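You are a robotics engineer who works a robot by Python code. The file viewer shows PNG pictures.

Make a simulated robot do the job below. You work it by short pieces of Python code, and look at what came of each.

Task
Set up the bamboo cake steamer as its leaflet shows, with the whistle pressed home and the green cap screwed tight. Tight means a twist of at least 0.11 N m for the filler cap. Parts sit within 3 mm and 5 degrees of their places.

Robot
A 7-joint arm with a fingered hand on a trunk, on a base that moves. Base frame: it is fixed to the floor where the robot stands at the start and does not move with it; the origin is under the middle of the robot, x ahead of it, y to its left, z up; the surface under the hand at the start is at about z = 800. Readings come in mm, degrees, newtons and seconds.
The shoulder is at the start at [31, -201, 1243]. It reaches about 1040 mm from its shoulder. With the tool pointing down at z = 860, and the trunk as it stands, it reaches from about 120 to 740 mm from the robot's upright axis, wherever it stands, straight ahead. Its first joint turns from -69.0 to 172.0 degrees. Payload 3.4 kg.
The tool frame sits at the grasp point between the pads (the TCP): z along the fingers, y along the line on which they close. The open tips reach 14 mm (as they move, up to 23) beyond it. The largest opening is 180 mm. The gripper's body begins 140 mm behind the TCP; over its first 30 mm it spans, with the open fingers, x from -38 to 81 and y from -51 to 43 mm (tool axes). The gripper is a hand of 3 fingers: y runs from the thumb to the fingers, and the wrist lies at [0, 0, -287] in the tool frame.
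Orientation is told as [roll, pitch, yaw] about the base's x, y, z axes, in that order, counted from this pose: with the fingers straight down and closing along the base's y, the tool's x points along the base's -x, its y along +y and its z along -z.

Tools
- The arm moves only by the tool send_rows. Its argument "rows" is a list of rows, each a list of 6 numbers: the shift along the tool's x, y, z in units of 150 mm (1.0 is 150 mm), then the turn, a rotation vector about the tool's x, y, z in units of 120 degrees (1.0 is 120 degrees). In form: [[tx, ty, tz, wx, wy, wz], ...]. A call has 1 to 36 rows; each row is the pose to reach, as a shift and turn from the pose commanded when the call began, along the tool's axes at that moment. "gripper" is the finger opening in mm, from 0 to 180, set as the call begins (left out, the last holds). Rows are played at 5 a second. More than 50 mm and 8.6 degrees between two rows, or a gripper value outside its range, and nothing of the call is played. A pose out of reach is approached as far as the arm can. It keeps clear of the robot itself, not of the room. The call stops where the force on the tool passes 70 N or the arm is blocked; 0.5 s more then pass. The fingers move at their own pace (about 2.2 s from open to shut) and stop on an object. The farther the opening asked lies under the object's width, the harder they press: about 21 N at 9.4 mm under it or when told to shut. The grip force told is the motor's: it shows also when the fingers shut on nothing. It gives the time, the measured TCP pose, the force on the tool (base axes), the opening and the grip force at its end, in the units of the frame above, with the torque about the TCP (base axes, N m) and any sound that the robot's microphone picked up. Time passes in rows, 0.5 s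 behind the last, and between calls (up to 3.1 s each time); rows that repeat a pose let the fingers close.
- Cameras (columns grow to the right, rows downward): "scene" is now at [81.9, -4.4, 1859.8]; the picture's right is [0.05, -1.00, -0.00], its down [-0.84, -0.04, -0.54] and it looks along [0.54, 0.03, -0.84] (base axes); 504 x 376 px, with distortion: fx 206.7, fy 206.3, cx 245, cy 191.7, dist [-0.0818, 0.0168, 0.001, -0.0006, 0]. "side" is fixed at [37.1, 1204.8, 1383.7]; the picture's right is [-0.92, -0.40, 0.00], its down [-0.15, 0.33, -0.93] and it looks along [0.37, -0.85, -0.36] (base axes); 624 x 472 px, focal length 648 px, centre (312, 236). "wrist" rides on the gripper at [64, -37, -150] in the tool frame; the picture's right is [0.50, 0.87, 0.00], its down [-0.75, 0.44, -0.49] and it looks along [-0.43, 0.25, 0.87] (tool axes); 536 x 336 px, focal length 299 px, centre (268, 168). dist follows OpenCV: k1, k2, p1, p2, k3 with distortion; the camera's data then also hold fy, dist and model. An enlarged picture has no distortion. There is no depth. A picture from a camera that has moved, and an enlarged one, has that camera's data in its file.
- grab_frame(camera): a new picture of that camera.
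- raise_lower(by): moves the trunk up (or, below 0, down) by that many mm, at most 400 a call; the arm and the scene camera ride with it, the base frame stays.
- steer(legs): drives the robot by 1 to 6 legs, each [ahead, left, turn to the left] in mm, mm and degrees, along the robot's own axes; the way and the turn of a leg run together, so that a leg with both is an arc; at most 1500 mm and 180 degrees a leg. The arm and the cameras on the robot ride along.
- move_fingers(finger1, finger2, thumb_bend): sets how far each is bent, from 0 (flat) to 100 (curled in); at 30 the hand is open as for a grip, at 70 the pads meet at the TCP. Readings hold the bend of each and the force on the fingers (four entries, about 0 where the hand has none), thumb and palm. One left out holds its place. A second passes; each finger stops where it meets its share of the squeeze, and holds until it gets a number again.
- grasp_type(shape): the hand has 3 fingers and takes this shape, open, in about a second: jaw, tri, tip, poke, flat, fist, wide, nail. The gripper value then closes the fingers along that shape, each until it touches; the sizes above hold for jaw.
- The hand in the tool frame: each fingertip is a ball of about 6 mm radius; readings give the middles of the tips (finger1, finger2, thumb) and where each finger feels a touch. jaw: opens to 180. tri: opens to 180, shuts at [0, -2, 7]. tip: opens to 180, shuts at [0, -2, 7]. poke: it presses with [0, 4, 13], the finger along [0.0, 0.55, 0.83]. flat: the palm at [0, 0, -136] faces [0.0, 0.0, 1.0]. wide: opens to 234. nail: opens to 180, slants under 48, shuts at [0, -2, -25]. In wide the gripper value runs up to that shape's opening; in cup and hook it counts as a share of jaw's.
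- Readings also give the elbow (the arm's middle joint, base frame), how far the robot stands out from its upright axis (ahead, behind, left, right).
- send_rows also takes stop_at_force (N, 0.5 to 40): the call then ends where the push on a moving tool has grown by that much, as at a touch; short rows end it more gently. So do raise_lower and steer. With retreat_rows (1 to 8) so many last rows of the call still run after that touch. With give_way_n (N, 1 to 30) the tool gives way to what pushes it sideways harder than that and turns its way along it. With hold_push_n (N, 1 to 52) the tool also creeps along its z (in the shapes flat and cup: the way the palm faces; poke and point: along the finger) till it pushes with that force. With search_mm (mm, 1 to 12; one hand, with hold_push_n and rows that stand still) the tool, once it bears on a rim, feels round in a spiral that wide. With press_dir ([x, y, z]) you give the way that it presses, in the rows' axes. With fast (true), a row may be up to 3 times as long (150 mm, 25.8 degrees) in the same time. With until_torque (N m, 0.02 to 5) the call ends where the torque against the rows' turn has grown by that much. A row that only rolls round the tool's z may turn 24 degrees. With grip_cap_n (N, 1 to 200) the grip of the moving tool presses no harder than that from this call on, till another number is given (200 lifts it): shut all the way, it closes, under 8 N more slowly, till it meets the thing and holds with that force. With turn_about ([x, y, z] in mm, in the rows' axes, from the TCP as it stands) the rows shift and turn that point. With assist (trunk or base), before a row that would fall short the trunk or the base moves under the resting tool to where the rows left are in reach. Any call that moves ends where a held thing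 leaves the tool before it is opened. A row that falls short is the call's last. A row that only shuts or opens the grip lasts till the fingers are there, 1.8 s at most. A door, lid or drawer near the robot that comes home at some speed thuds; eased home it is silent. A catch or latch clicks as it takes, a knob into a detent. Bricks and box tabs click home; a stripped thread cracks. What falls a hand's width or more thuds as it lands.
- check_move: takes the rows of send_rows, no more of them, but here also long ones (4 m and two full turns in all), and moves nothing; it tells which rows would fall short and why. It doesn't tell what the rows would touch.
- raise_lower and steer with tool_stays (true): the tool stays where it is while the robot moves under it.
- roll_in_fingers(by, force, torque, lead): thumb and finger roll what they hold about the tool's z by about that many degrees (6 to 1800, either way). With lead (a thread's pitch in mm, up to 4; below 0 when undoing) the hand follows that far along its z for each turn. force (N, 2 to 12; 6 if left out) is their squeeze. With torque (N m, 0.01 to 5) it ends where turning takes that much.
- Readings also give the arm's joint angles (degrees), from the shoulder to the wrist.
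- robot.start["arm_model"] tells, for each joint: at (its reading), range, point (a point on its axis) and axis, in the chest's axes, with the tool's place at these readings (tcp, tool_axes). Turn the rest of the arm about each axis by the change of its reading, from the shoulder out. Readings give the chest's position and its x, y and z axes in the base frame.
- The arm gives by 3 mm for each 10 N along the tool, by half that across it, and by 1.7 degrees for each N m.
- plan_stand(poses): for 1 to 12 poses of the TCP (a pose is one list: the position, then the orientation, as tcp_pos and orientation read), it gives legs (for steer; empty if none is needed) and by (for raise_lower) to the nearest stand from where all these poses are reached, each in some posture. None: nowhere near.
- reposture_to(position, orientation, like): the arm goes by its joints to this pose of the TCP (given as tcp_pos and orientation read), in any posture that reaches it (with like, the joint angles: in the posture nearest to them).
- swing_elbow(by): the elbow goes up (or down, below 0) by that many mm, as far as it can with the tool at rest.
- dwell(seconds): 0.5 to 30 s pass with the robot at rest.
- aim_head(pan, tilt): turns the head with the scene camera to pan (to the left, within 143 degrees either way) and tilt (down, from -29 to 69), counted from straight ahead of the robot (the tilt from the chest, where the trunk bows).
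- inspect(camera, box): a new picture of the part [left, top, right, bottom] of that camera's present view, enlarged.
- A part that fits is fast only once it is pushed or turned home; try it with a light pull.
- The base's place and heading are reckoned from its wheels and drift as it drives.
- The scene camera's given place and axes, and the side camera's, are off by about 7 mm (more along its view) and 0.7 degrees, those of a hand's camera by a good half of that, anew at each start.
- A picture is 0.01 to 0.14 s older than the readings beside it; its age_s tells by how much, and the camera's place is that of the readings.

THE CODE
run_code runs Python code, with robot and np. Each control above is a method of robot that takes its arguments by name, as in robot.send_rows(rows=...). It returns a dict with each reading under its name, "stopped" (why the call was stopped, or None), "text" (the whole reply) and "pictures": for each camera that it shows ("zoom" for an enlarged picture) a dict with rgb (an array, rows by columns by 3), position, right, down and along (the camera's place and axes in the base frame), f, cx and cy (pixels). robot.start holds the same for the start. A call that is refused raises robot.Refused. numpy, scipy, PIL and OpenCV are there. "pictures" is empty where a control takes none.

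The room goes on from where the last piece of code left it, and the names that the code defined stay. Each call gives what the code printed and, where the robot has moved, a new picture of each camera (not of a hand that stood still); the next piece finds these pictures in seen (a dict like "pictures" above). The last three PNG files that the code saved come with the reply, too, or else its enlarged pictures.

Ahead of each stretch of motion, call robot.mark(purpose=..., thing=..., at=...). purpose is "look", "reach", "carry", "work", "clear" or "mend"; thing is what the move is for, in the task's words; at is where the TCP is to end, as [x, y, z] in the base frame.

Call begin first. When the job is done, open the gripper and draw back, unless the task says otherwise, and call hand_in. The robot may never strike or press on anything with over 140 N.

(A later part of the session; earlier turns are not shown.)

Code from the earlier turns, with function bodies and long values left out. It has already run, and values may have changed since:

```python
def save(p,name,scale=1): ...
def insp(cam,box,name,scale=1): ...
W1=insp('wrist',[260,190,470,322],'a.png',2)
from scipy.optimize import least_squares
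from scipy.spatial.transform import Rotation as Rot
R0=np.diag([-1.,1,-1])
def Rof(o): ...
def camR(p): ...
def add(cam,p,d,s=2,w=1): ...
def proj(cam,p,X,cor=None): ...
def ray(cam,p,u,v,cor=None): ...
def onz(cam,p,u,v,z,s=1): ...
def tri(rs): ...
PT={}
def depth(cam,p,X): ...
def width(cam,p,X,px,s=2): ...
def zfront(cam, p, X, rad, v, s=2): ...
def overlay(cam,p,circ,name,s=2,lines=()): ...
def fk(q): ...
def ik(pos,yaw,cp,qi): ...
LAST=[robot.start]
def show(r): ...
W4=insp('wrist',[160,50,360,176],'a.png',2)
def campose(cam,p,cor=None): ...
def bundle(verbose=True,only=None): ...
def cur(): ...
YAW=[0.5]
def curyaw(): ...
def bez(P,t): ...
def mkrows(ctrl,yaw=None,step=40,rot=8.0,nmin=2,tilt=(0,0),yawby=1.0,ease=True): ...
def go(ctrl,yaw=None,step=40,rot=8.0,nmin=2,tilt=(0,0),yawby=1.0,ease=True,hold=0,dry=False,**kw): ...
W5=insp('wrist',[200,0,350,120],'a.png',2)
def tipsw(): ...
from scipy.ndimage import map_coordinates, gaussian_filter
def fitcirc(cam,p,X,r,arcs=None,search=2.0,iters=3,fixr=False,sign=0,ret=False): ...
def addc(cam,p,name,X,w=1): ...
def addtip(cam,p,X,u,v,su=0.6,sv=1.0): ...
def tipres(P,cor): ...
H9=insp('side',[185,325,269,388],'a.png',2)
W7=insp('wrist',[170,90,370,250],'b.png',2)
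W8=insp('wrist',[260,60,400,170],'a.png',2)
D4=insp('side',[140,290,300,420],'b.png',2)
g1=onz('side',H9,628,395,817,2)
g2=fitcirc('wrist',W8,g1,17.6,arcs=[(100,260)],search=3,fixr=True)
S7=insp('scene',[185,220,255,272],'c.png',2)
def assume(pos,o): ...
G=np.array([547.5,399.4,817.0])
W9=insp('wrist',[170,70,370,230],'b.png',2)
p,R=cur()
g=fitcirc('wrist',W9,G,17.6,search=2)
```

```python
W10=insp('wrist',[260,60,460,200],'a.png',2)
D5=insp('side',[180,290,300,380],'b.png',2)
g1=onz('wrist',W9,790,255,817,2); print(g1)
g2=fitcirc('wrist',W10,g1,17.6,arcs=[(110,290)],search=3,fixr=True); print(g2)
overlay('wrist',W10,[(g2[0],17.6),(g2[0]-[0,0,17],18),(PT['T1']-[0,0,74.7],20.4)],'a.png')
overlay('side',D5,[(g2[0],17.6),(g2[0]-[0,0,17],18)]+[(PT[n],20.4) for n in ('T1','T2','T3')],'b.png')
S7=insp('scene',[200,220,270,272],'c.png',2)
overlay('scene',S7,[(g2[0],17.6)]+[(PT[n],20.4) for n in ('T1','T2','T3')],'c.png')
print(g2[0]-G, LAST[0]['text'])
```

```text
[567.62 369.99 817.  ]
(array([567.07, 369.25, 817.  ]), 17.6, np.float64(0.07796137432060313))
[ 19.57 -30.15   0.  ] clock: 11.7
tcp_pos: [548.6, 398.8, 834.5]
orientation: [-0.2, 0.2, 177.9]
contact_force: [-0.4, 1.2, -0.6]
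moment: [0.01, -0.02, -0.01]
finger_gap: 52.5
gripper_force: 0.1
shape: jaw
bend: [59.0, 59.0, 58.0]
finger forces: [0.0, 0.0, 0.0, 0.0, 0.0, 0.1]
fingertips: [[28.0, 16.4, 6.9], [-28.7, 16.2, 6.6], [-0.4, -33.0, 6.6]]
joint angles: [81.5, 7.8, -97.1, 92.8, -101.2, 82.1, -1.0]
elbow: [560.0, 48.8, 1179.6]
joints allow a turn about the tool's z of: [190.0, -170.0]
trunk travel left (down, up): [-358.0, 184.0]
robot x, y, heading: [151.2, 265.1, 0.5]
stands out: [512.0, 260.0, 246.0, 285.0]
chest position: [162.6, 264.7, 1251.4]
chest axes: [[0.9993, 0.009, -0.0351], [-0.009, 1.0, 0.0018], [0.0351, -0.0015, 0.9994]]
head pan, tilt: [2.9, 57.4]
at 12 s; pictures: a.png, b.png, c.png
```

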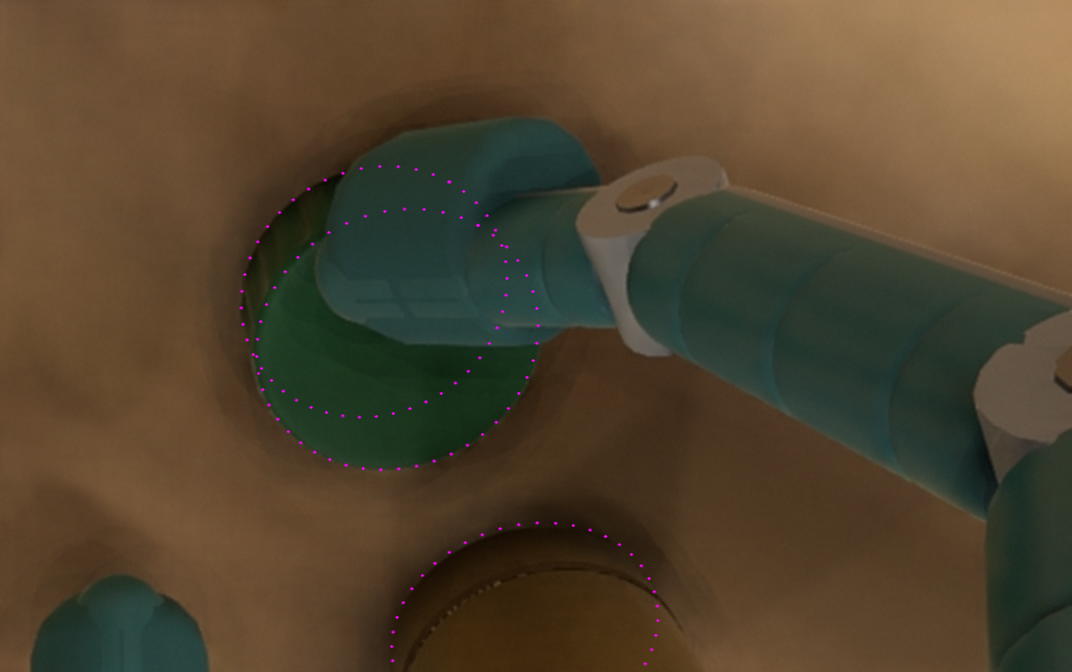

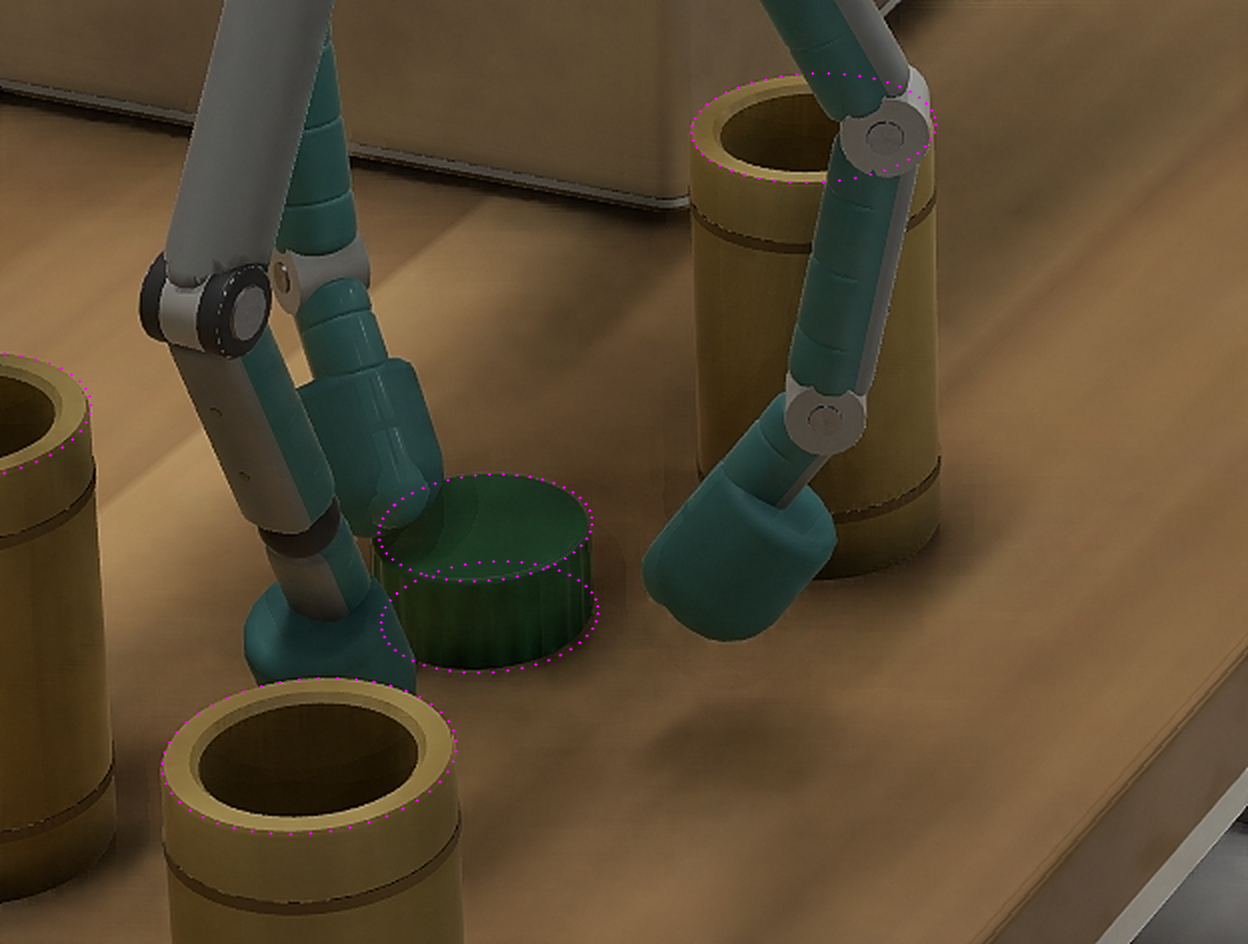

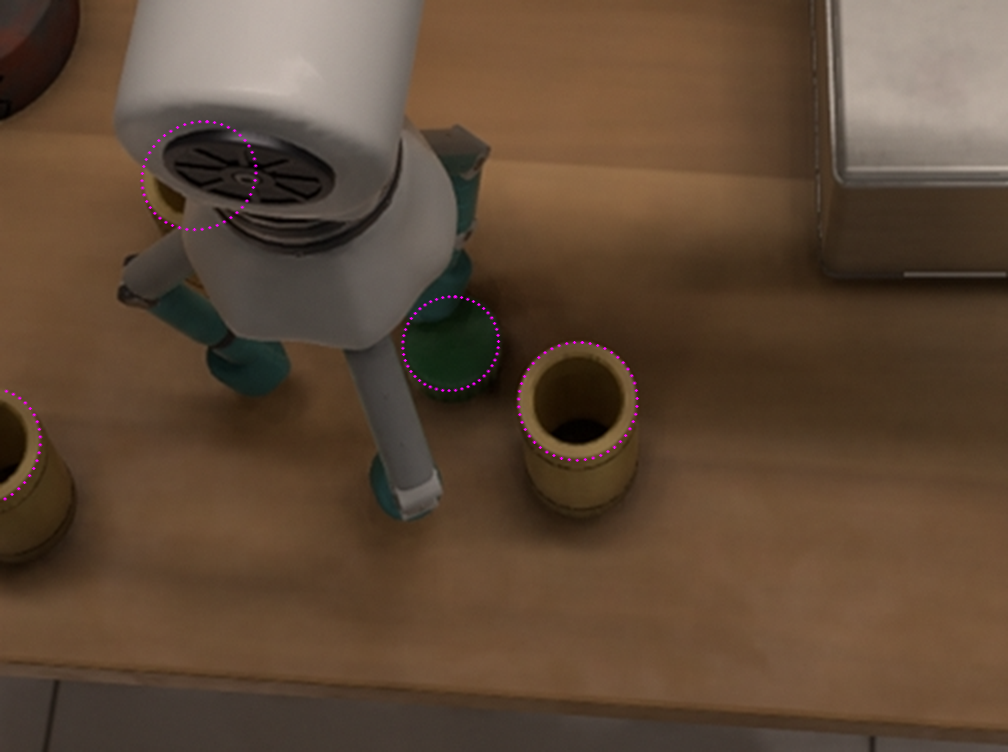

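```python
G=np.array([567.4,369.4,817.0])
robot.mark(purpose='mend',thing='green cap',at=[G[0],G[1],817])
r=go([[553,392,846],[G[0],G[1],848],[G[0],G[1],836]],yaw=150,step=14,nmin=5)
W9=insp('wrist',[170,70,370,230],'b.png',2)
p,R=cur()
g=fitcirc('wrist',W9,G,17.6,search=2); print(g)
overlay('wrist',W9,[(g[0],17.6)]+[(x,6) for x in tipsw()],'b.png')
```

```text
{'stopped': None, 'clock': 13.4, 'tcp_pos': [567.9, 371.0, 836.4], 'orientation': [0.2, 0.0, 150.0], 'contact_force': [0.5, -0.6, 0.1], 'moment': [0.03, 0.01, -0.01], 'finger_gap': 52.5, 'gripper_force': 0.2, 'fingertips': [[28.0, 16.4, 6.9], [-28.7, 16.2, 6.6], [-0.4, -33.0, 6.6]], 'finger forces': [0.0, 0.0, 0.0, 0.0, 0.0, 0.0], 'joint angles': [80.6, 12.0, -95.3, 93.3, -101.6, 83.4, 23.0], 'elbow': [556.4, 22.6, 1177.1]}
  >> joints allow a turn about the tool's z of: [150.0, -190.0]
(array([566.46, 368.13, 817.  ]), np.float64(18.00657805111129), np.float64(0.04590911422276989))
at 13 s; pictures: scene, wrist, side, b.png
```

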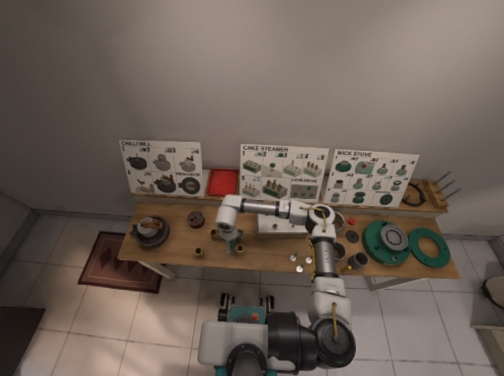

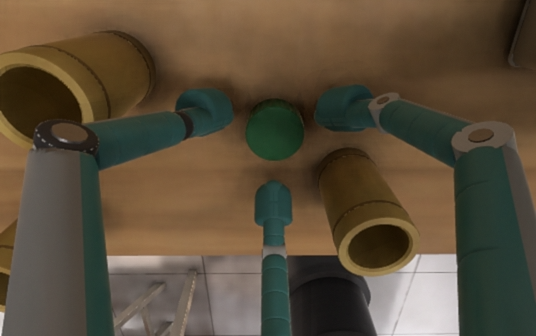

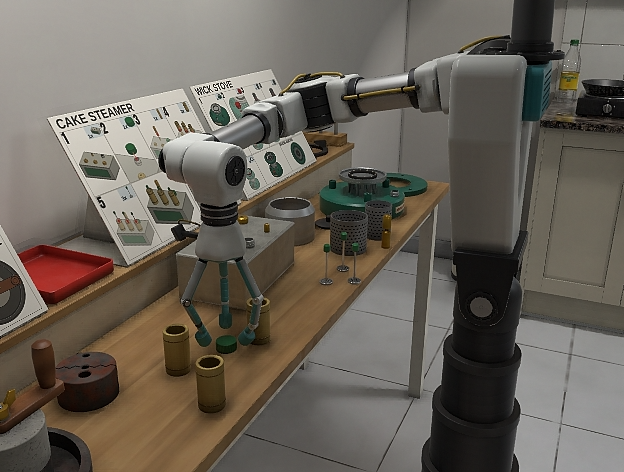

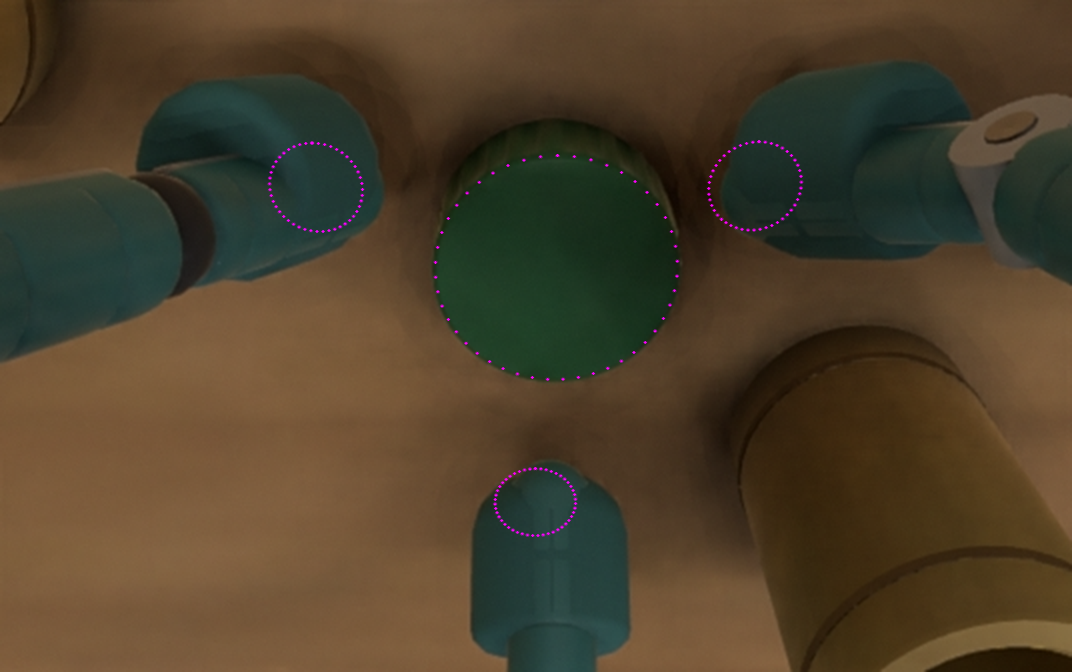

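```python
def rel(pic,pos,o):
    R=Rof(o); return R.T@(pic['position']-np.array(pos)), R.T@camR(pic)
data=[(W1,[491.0,-184.4,1105.0],[0,0,0]),(W4,[642.6,86.2,1104.6],[0,.1,.5]),(W5,[521.7,428.0,906.7],[.1,-.3,160.2]),(W8,[530.3,428.6,829.7],[0,.5,159.6]),(W10,[548.6,398.8,834.5],[-.2,.2,177.9]),(W9,LAST[0]['tcp_pos'],LAST[0]['orientation'])]
Rs=[]
for d in data:
    t,R=rel(*d); Rs.append(R); print(t,np.degrees(Rot.from_matrix(R@Rs[0].T).as_rotvec()))
print(np.round(Rs[0],4))
print(seen['wrist']['position'],W9['position'],seen['wrist']['along'],W9['along'])
```

```text
[  64.8  -39.1 -149.7] [0. 0. 0.]
[  64.69  -38.04 -147.79] [-0.02  0.03 -0.07]
[  63.65  -38.35 -149.7 ] [-0.04  0.13 -0.08]
[  65.04  -38.1  -150.94] [ 0.11  0.02 -0.1 ]
[  64.76  -38.91 -150.64] [-0.02  0.1   0.01]
[  64.63  -36.33 -149.83] [0.04 0.03 0.  ]
[[ 0.5  -0.75 -0.43]
 [ 0.87  0.44  0.25]
 [-0.   -0.49  0.87]]
[642.3 370.6 986.1] [642.3 370.6 986.1] [-0.49 -0.   -0.87] [-0.49 -0.   -0.87]
at 13 s; pictures: none, as the robot has not moved
```

```python
TC=np.mean([rel(*d)[0] for d in data],0); RC=Rot.from_matrix(np.array(Rs)).mean().as_matrix(); print(TC)
def fuse(pic):
    """average the TCP reading with the one implied by the wrist camera, make both agree"""
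    r=LAST[0]
    if not r.get('fused'):
        p,R=cur(); Rc=camR(pic)@RC.T; Rm=Rot.from_matrix(np.array([R,Rc])).mean().as_matrix()
        p2=pic['position']-Rm@TC
        r=dict(r); r['raw']=(p,p2); r['tcp_pos']=(p+p2)/2; r['orientation']=Rot.from_matrix(Rm@R0.T).as_euler('xyz',degrees=True); r['fused']=True; LAST[0]=r
    p,R=cur(); pic['position']=p+R@TC; pic['_R']=R@RC
    return pic
def winsp(box,name='a.png',s=2): return fuse(insp('wrist',box,name,s))
fuse(W9); print(LAST[0]['raw'],cur()[0])
g=fitcirc('wrist',W9,G,17.8,search=2); print(g)
overlay('wrist',W9,[(g[0],17.8)]+[(x,6) for x in tipsw()],'b.png')
G=g[0]
r=go([[G[0],G[1],825],[G[0],G[1],817.5]],yaw=150,step=6,nmin=3,gripper=46,stop_at_force=4)
W11=winsp([170,90,370,250],'a.png')
g=fitcirc('wrist',W11,G,17.8,search=2); print(g,LAST[0]['raw'])
overlay('wrist',W11,[(g[0],17.8)]+[(x,6) for x in tipsw()],'a.png')
H10=insp('side',[185,315,269,378],'c.png',2)
```

```text
[  64.6   -38.14 -149.77]
(array([567.9, 371. , 836.4]), array([567.02, 369.49, 836.47])) [567.46 370.25 836.44]
(array([566.92, 368.8 , 817.  ]), np.float64(18.00272014459987), np.float64(0.04294853108328134))
{'stopped': None, 'clock': 14.8, 'tcp_pos': [566.8, 368.7, 817.9], 'orientation': [0.2, 0.0, 150.0], 'contact_force': [0.9, -0.4, -0.4], 'moment': [-0.01, -0.02, -0.03], 'finger_gap': 45.6, 'gripper_force': 0.1, 'fingertips': [[25.1, 15.6, 8.6], [-25.4, 14.2, 6.9], [0.6, -29.3, 6.6]], 'finger forces': [0.0, 0.0, 0.0, 0.0, 0.0, 0.1], 'joint angles': [79.2, 12.0, -96.3, 92.7, -103.0, 82.1, 22.8], 'elbow': [553.5, 19.9, 1164.2]}
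  >> joints allow a turn about the tool's z of: [170.0, -190.0]
(array([567.24, 368.29, 817.  ]), np.float64(17.981616502608507), np.float64(0.047775778279103065)) (array([566.8, 368.7, 817.9]), array([566.17, 367.68, 817.2 ]))
at 15 s; pictures: scene, wrist, side, b.png, a.png, c.png
```

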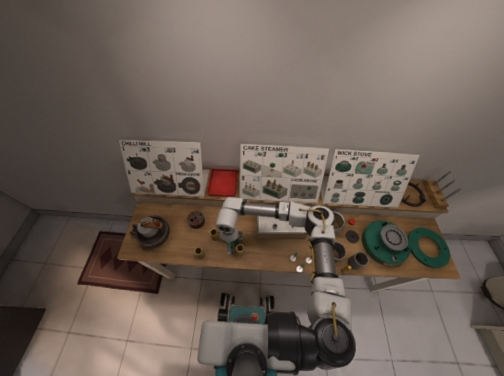

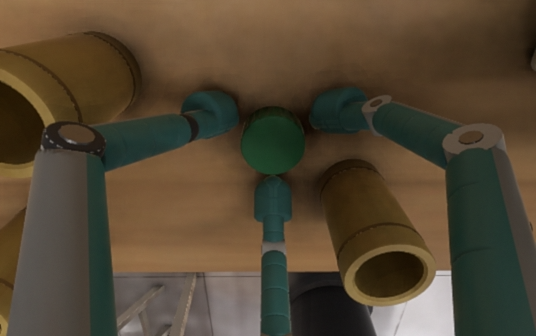

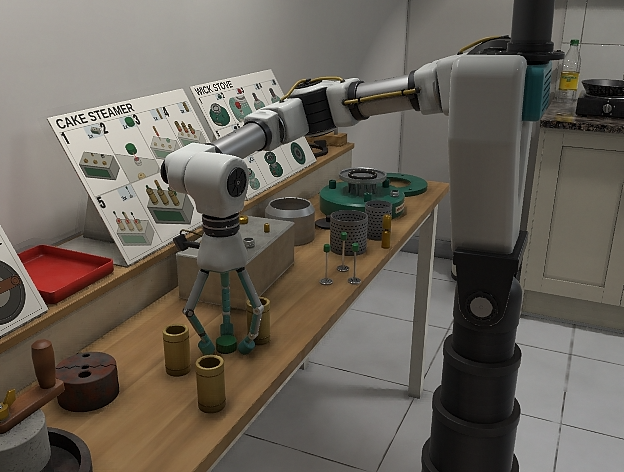

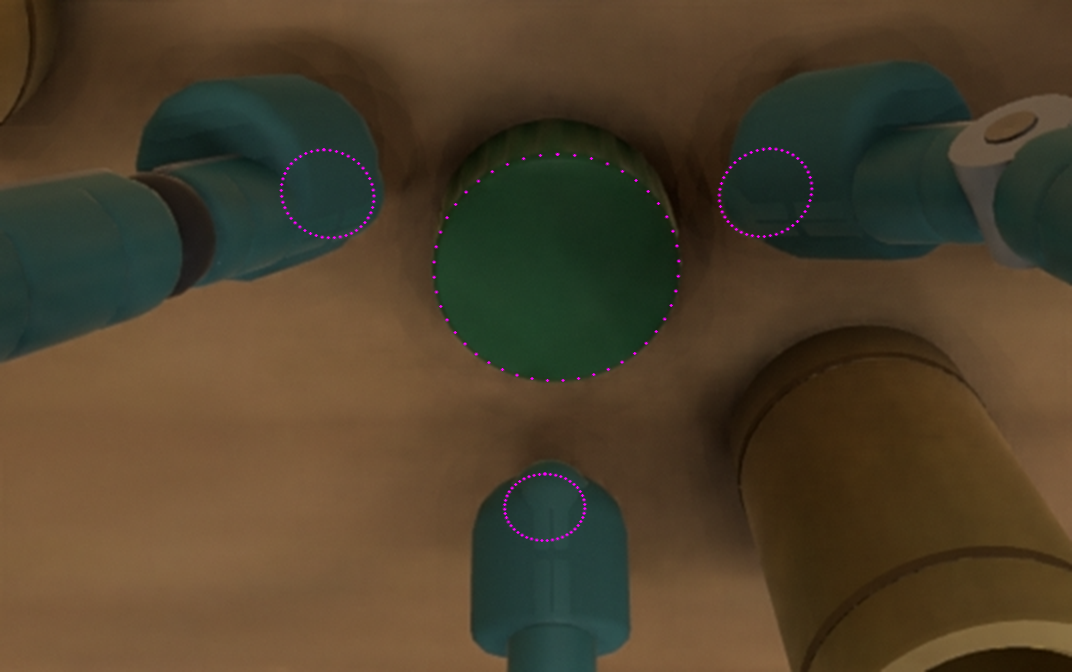

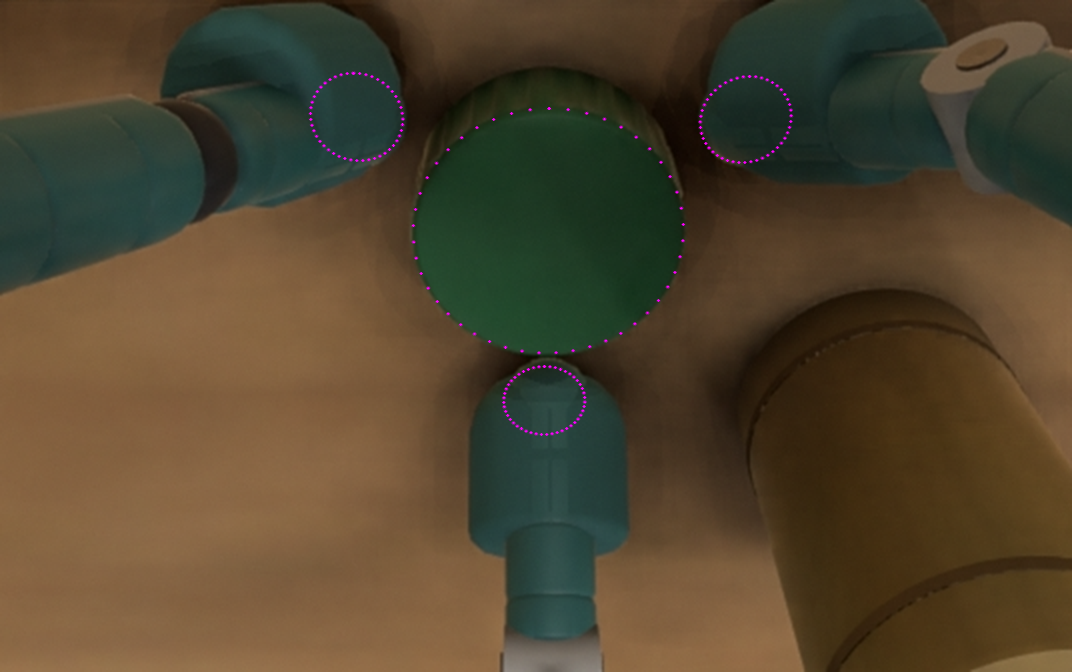

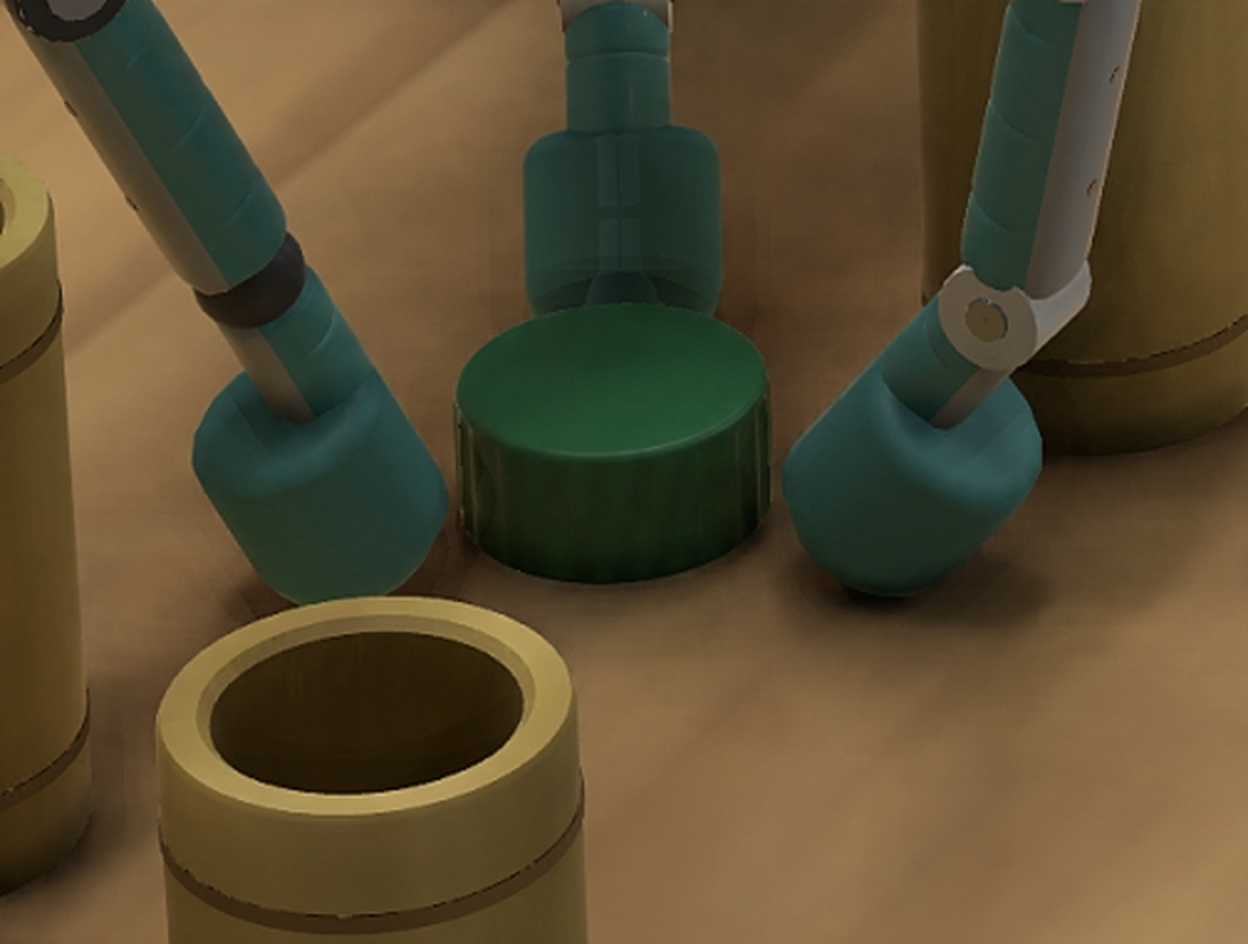

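```python
robot.mark(purpose='reach',thing='green cap',at=[567,368.5,817.5])
def grip(g,n=3,**kw): return show(robot.send_rows(rows=[[0]*6]*n,gripper=g,**kw))
r=grip(22,2)
W12=winsp([170,90,370,250],'a.png')
g=fitcirc('wrist',W12,G,17.8,search=2); p,R=cur(); print(g,R.T@(g[0]-p))
overlay('wrist',W12,[(g[0],17.8)]+[(x,6) for x in tipsw()],'a.png')
H10=insp('side',[185,315,269,378],'c.png',2)
```

```text
{'stopped': None, 'clock': 15.8, 'tcp_pos': [566.7, 368.8, 818.4], 'orientation': [0.2, 0.0, 150.0], 'contact_force': [0.4, 0.1, -0.1], 'moment': [-0.02, -0.01, -0.01], 'finger_gap': 34.4, 'gripper_force': 21.0, 'fingertips': [[17.5, 11.4, 6.1], [-17.8, 11.8, 7.3], [-0.5, -18.9, 4.7]], 'finger forces': [18.2, 19.9, 0.1, 0.1, 19.7, 0.1], 'joint angles': [79.3, 12.0, -96.3, 92.7, -103.0, 82.1, 22.8], 'elbow': [553.5, 19.9, 1164.2]}
  >> mean force: [0.14, -0.41, 0.24] | touch: [[15.6, 9.9, 5.5], [-15.9, 10.6, 6.2], [0.3, -16.5, 4.2]] | joints allow a turn about the tool's z of: [170.0, -190.0]
(array([564.77, 366.61, 817.  ]), np.float64(18.07758318002337), np.float64(0.12409784973282534)) [-0.55  2.28  1.05]
at 16 s; pictures: scene, wrist, side, a.png, c.png
```

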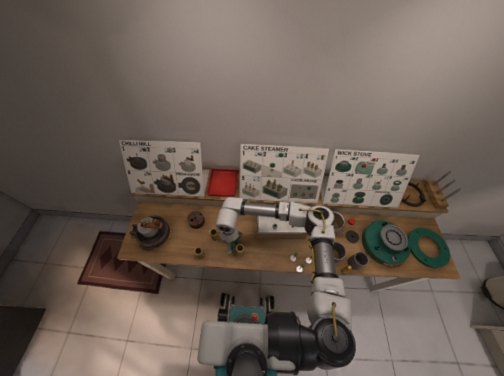

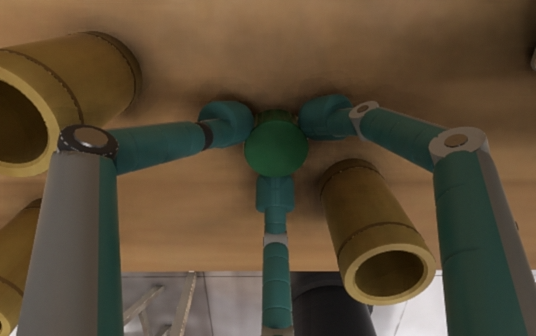

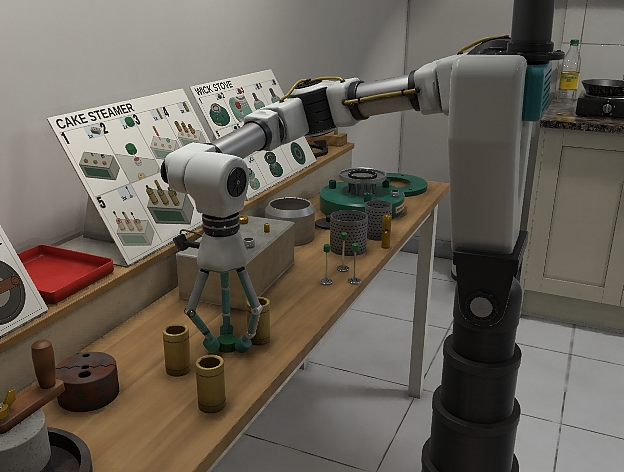

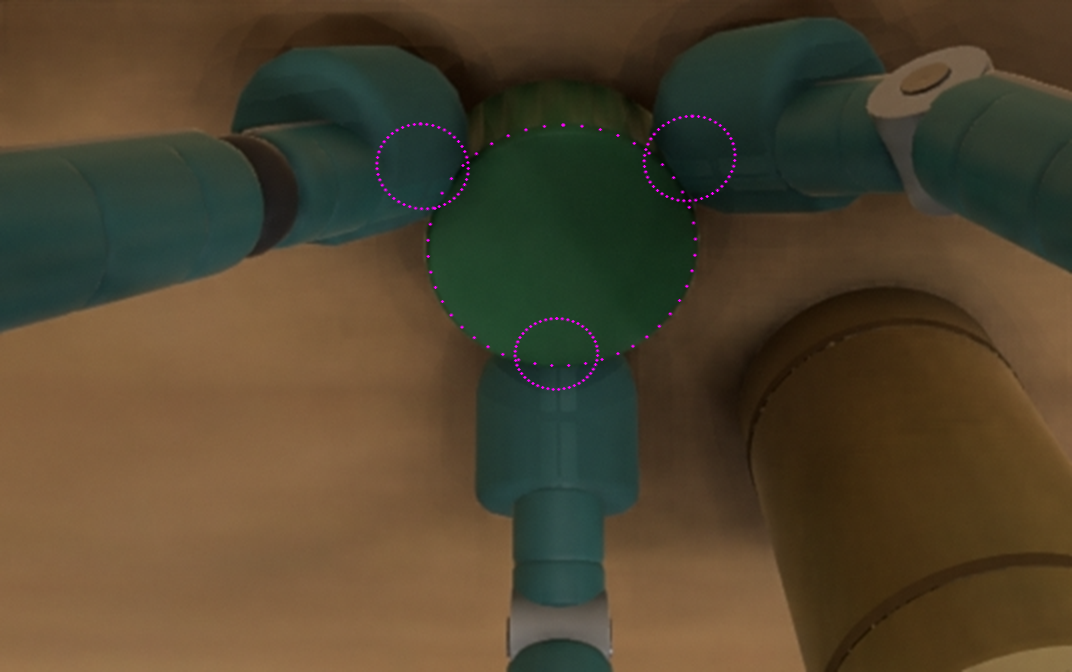

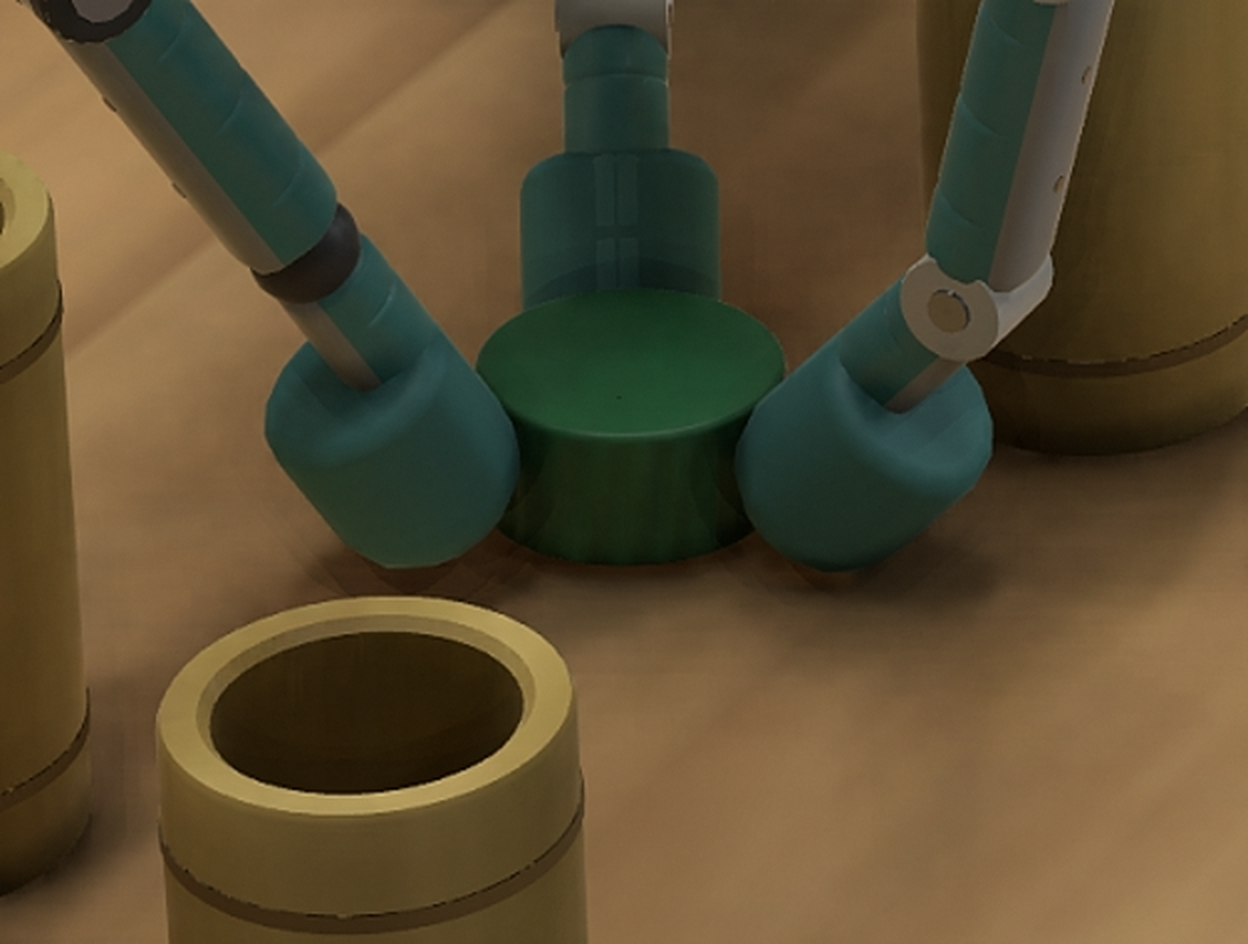

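```python
def circ3(X,n,r,a):
    n=np.array(n,float); n/=np.linalg.norm(n); e1=np.array([1,0,0.])-n*n[0]; e1/=np.linalg.norm(e1); e2=np.cross(n,e1)
    return np.asarray(X)+np.multiply.outer(np.cos(a),e1)*r+np.multiply.outer(np.sin(a),e2)*r
def edges(cam,p,X,n,r,arcs,search,sign=0):
    im=np.asarray(p['rgb']).astype(float); im=np.stack([gaussian_filter(im[...,k],0.7) for k in range(3)],-1)
    a=np.radians(np.concatenate([np.arange(lo,hi,3) for lo,hi in (arcs or [(0,360)])]))
    uv=proj(cam,p,circ3(X,n,r,a)); tg=proj(cam,p,circ3(X,n,r,a+0.01))-uv; tg/=np.linalg.norm(tg,axis=1)[:,None]
    nr=np.c_[tg[:,1],-tg[:,0]]; nr*=np.sign(((uv-proj(cam,p,X))*nr).sum(1))[:,None]
    k=p['f']/depth(cam,p,X); ds=np.arange(-search,search,0.03)*k
    U=uv[:,None,:]+nr[:,None,:]*ds[None,:,None]
    V=np.stack([map_coordinates(im[...,c],[U[...,1]-.5,U[...,0]-.5],order=1,mode='nearest') for c in range(3)],-1)
    V=gaussian_filter(V,(0,2,0)); g=np.gradient(V,axis=1); g=np.linalg.norm(g,axis=2) if sign==0 else sign*g.sum(2)
    return U[np.arange(len(a)),g.argmax(1)]
def cdist(cam,p,E,X,n,r):
    a=np.linspace(0,2*np.pi,361); uv=proj(cam,p,circ3(X,n,r,a))
    d=np.linalg.norm(E[:,None]-uv[None,:-1],axis=2).argmin(1)
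    t=uv[d+1]-uv[d]; t/=np.linalg.norm(t,axis=1)[:,None]; e=E-uv[d]
    return (e[:,0]*t[:,1]-e[:,1]*t[:,0])*depth(cam,p,X)/p['f']
def fit3(views,X,r,fixr=False,fixz=False,search=1.5,tilt=True):
    x=np.r_[X,0,0,r]; x0=x.copy()
    for it in range(4):
        Es=[edges(c,p,x[:3],[x[3],x[4],1],x[5],arcs,search) for c,p,arcs in views]
        def f(y):
            rr=[cdist(c,p,E,y[:3],[y[3],y[4],1],y[5]) for (c,p,_),E in zip(views,Es)]
            return np.r_[np.concatenate(rr),(y[5]-r)*(30 if fixr else .01),(y[2]-x0[2])*(30 if fixz else .002),y[3:5]*(0.01 if tilt else 1e3)]
        s=least_squares(f,x,loss='soft_l1',f_scale=0.08); x=s.x; search=max(.5,search*.6)
    return x[:3],np.degrees(x[3:5]),x[5],np.median(abs(s.fun))
g0=onz('side',H10,631,363,818,2); print(g0)
print('side',fit3([('side',H10,[(-150,30),(90,150)])],g0,17.6,fixz=True))
print('wrist',fit3([('wrist',W12,[(90,270),(-25,25)])],g[0],17.8,fixz=True))
b=fit3([('side',H10,[(-150,30),(90,150)]),('wrist',W12,[(90,270),(-25,25)])],g0,17.8); print('both',b)
p,R=cur(); print(p,R.T@(b[0]-p))
```

```text
[566.88 366.87 818.  ]
side (array([567.06, 366.77, 818.  ]), array([-1.78, -1.58]), np.float64(17.57986405828819), np.float64(0.05102283848961521))
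wrist (array([564.52, 366.45, 817.  ]), array([-2.43, -2.12]), np.float64(18.138533193568488), np.float64(0.06746078994153878))
both (array([565.44, 366.37, 818.3 ]), array([-3.26, -4.26]), np.float64(18.194009403229472), np.float64(0.12765112930302464))
[566.39 368.3  818.05] [ 0.15  2.15 -0.24]
at 16 s; pictures: none, as the robot has not moved
```

```python
def Rz(y): return Rot.from_euler('z',y,degrees=True).as_matrix()
def tiltfor(nt):
    """tool-frame tilt that makes the held thing's up axis nt (tool frame) vertical"""
    nt=np.array(nt,float)/np.linalg.norm(nt); ax=np.cross(nt,[0,0,-1.]); s=np.linalg.norm(ax)
    return np.zeros(3) if s<1e-9 else ax/s*np.arcsin(s)
def Rtool(y,d): return Rz(y)@R0@Rot.from_rotvec(d).as_matrix()
def split(R,yref):
    d=tiltfor(R.T@[0,0,1.]); M=R@Rot.from_rotvec(-d).as_matrix()@R0.T
    y=np.degrees(np.arctan2(M[1,0],M[0,0])); return y+360*round((yref-y)/360),d
def mk(ctrl,yaw=None,off=(0,0,0),nt=(0,0,-1),step=40,rot=8.0,nmin=2,yawby=1.0,yawfrom=0.0,ease=True):
    """path of the point off (tool frame) along a Bezier curve; its axis nt ends vertical"""
    pT,Rs=cur(); y0,d0=split(Rs,YAW[0]); off=np.array(off,float); p0=pT+Rs@off
    d1=d0 if nt is None else tiltfor(nt)
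    if yaw is None: yaw=y0
    T=np.linspace(0,1,401); Q=np.array([bez([p0]+list(ctrl),t) for t in T])
    L=np.r_[0,np.cumsum(np.linalg.norm(np.diff(Q,axis=0),axis=1))]
    for n in range(nmin,37):
        u=np.arange(0,n+1)/n
        if ease and n>=5:
            v=np.minimum(1,np.minimum(np.arange(1,n+1),np.arange(n,0,-1))/2.5); u=np.r_[0,np.cumsum(v)/v.sum()]
        pts=np.array([np.interp(u*(L[-1]+1e-9),L+T*1e-9,Q[:,k]) for k in range(3)]).T
        w=np.clip((u-yawfrom)/(yawby-yawfrom),0,1); ys=y0+(yaw-y0)*w
        if np.linalg.norm(np.diff(pts,axis=0),axis=1).max()<=step and np.abs(np.diff(ys)).max()<=rot: break
    else: raise ValueError('too long')
    rows=[]
    for p,y,k in zip(pts[1:],ys[1:],w[1:]):
        Rt=Rtool(y,d0*(1-k)+d1*k)
        rv=Rot.from_matrix(Rs.T@Rt).as_rotvec(); a=np.linalg.norm(rv)
        if abs(y-y0)>180: rv=rv/a*(a-2*np.pi)
        rows.append(list(Rs.T@(p-Rt@off-pT)/150)+list(np.degrees(rv)/120))
    return rows,pts,ys
MK=('off','nt','step','rot','nmin','yawby','yawfrom','ease')
def go(ctrl,yaw=None,hold=0,dry=False,**kw):
    rows,pts,ys=mk(ctrl,yaw,**{k:kw.pop(k) for k in MK if k in kw})
    rows+=[rows[-1]]*hold
    if dry:
        print(len(rows),robot.check_move(rows=rows)['text']); print(np.round(np.c_[pts,ys])); return
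    r=robot.send_rows(rows=rows,**kw); YAW[0]=ys[-1] if not r['stopped'] else (ys[0]+ys[-1])/2
    return show(r)
p,R=cur(); YAW[0]=150
n=np.array([np.tan(np.radians(-1.9)),np.tan(np.radians(-1.7)),1]); NT=R.T@n/np.linalg.norm(n); OFF=np.array([0,1.9,0.2]); print(NT)
K=PT['K']; c0=p+R@OFF
path=[[c0[0],c0[1],960],[c0[0],c0[1],1010],[K[0],K[1],1030],[K[0],K[1],968]]
go(path,yaw=295,off=OFF,nt=NT,yawfrom=0.17,dry=True)
```

```text
[-0.01  0.05 -1.  ]
24 every row is in reach
fingertips at the last pose, as now bent (base frame): [[644.0, 171.0, 962.0], [660.0, 139.0, 962.0], [624.0, 142.0, 962.0]]
[[ 565.  367.  818.  150.]
 [ 565.  367.  825.  150.]
 [ 565.  367.  838.  150.]
 [ 566.  366.  855.  150.]
 [ 566.  366.  871.  150.]
 [ 566.  364.  888.  153.]
 [ 567.  362.  904.  161.]
 [ 568.  358.  920.  169.]
 [ 570.  353.  936.  176.]
 [ 573.  345.  950.  184.]
 [ 577.  335.  963.  192.]
 [ 581.  323.  974.  200.]
 [ 586.  310.  983.  208.]
 [ 591.  295.  990.  215.]
 [ 596.  280.  995.  223.]
 [ 602.  265.  999.  231.]
 [ 607.  250. 1001.  239.]
 [ 613.  234. 1003.  247.]
 [ 618.  218. 1003.  254.]
 [ 624.  203. 1002.  262.]
 [ 629.  187.  999.  270.]
 [ 635.  172.  994.  278.]
 [ 639.  159.  985.  286.]
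 [ 642.  152.  975.  292.]
 [ 642.  151.  968.  295.]]
at 16 s; pictures: scene, wrist, side
```

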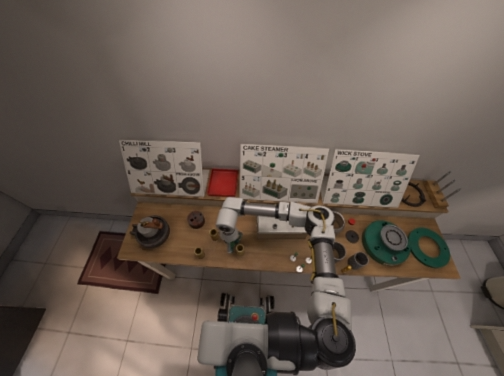

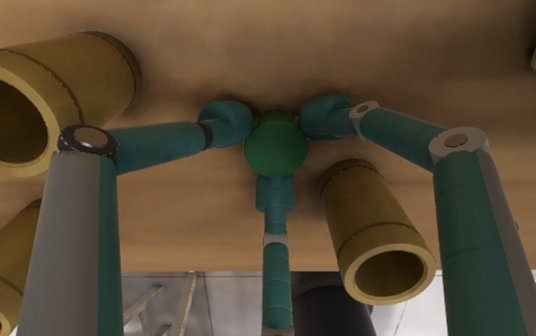

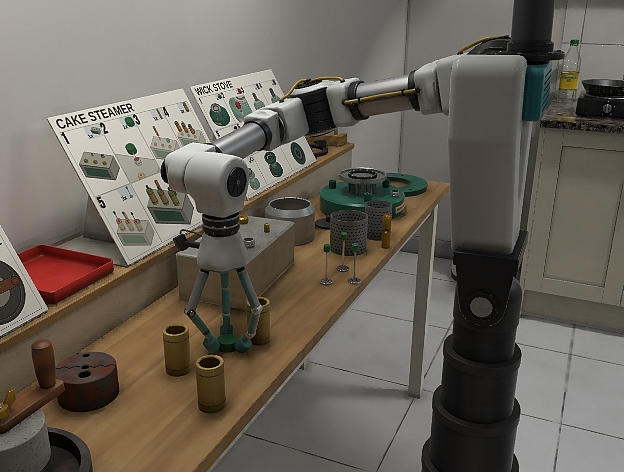

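```python
robot.mark(purpose='carry',thing='green cap',at=[K[0],K[1],925])
r=go(path,yaw=295,off=OFF,nt=NT,yawfrom=0.17)
W13=winsp([190,60,370,190],'a.png'); print(LAST[0]['raw'])
D6=insp('side',[200,185,304,263],'b.png',2)
p,R=cur(); c=p+R@OFF
overlay('wrist',W13,[(c,17.8),(K,9.5),(K-[0,0,15],12)],'a.png')
overlay('side',D6,[(c,17.8),(K,9.5),(K-[0,0,15],12)]+[(PT[n],2.5) for n in ('N1','N2','N3','P')],'b.png')
```

```text
{'stopped': None, 'clock': 21.1, 'tcp_pos': [642.4, 152.0, 968.3], 'orientation': [3.1, -0.7, -65.3], 'contact_force': [-0.5, 0.1, -0.3], 'moment': [-0.01, -0.01, -0.03], 'finger_gap': 33.8, 'gripper_force': 20.9, 'fingertips': [[16.5, 11.5, 6.4], [-19.2, 9.5, 6.4], [0.5, -19.7, 5.4]], 'finger forces': [18.5, 21.1, 0.1, 0.1, 18.4, 0.1], 'joint angles': [90.2, 43.9, -87.0, 105.0, -93.3, 90.3, -143.3], 'elbow': [482.5, -174.8, 1250.7]}
  >> touch: [[14.6, 9.7, 6.0], [-16.4, 9.3, 6.3], [0.0, -16.9, 5.5]] | joints allow a turn about the tool's z of: [310.0, -20.0]
(array([642.4, 152. , 968.3]), array([642.68, 151.12, 969.35]))
at 21 s; pictures: scene, wrist, side, a.png, b.png
```

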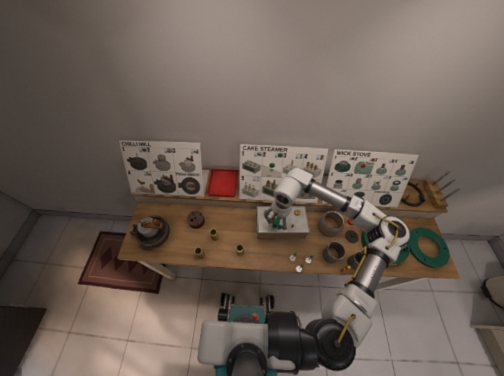

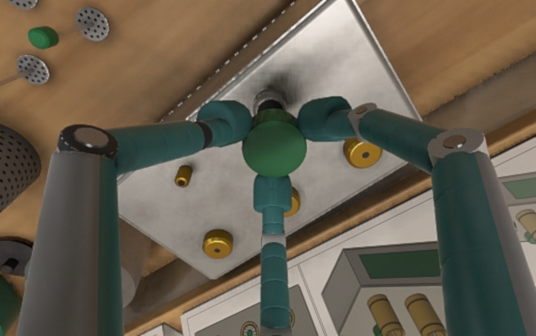

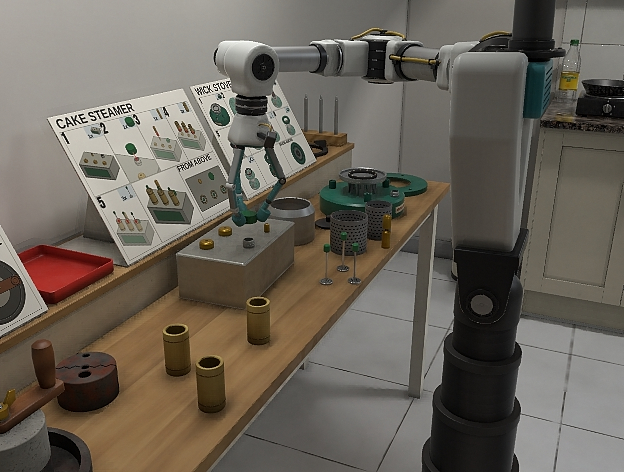

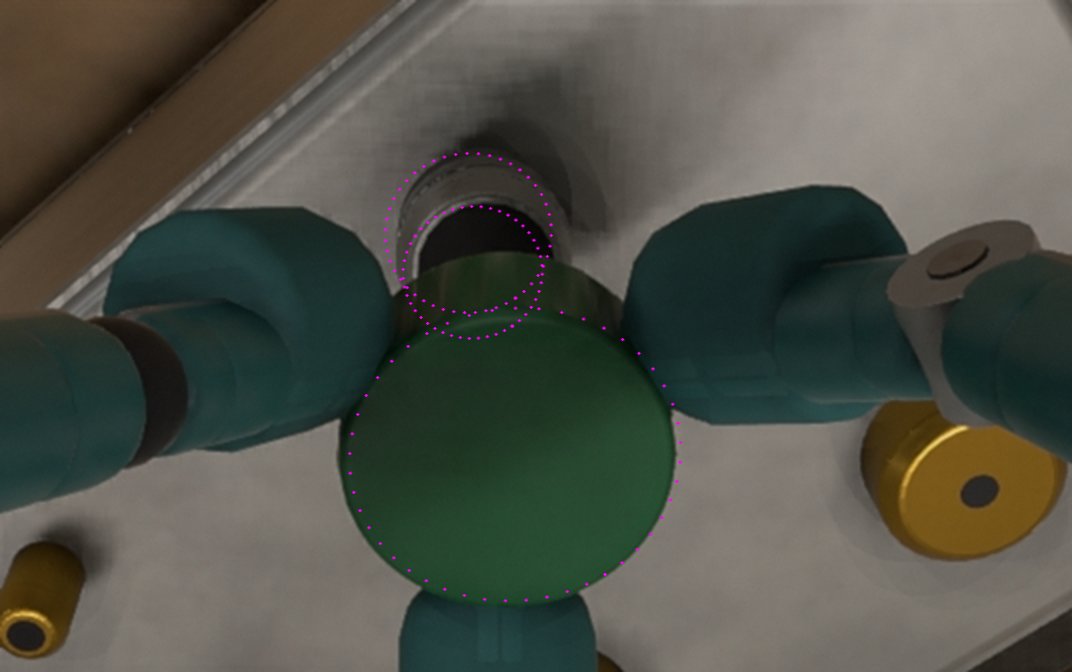

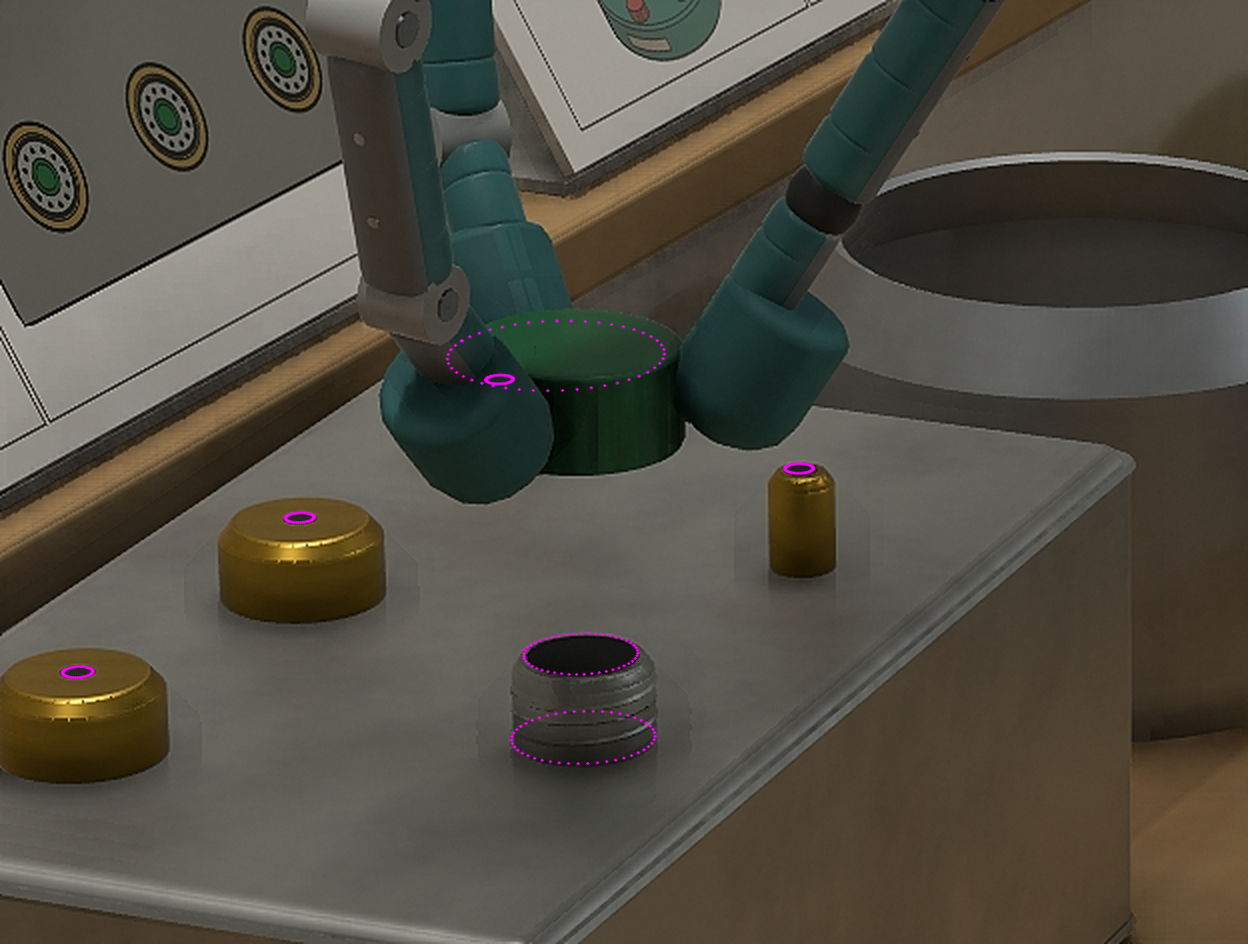

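```python
W14=winsp([150,120,400,277],'a.png')
W15=winsp([0,0,150,94],'b.png')
print({n:np.round(proj('wrist',W14,PT[n])*2,1).tolist() for n in ['N1','N2','N3','P']})
print({n:np.round(proj('wrist',W15,PT[n])*2,1).tolist() for n in ['A','Ad','B','Bd','C','Cd']})
for n in ('N1','N3','P'): print(n,fitcirc('wrist',W14,PT[n],2.6,search=2.2,iters=4,sign=1),PT[n])
print(fitcirc('wrist',W13,K+[1,1,0],9.5,arcs=[(60,220)],search=2,sign=1,fixr=True))
print(fitcirc('side',D6,K,9.5,search=1,sign=1))
```

```text
{'N1': [914.9, 151.6], 'N2': [568.3, 375.6], 'N3': [282.2, 560.2], 'P': [126.5, 271.5]}
{'A': [256.3, 286.9], 'Ad': [651.3, 180.3], 'B': [-490.3, -25.9], 'Bd': [130.4, -54.4], 'C': [-262.3, 704.4], 'Cd': [231.0, 506.2]}
N1 (array([716.44, 192.22, 914.81]), np.float64(2.8488374882124297), np.float64(0.05653553019978341)) [715.55 190.64 914.81]
N3 (array([726.42,  32.63, 914.87]), np.float64(2.8241516147364294), np.float64(0.022123275457665237)) [725.77  31.26 914.87]
P (array([647.38,  62.09, 918.79]), np.float64(3.9860892149265785), np.float64(0.18165355937728433)) [647.86  61.22 918.79]
(array([643.1 , 152.49, 915.79]), 9.5, np.float64(0.041350888406229025))
(array([641.61, 151.36, 915.79]), np.float64(9.516456372969833), np.float64(0.1392747597904629))
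at 21 s; pictures: a.png, b.png
```

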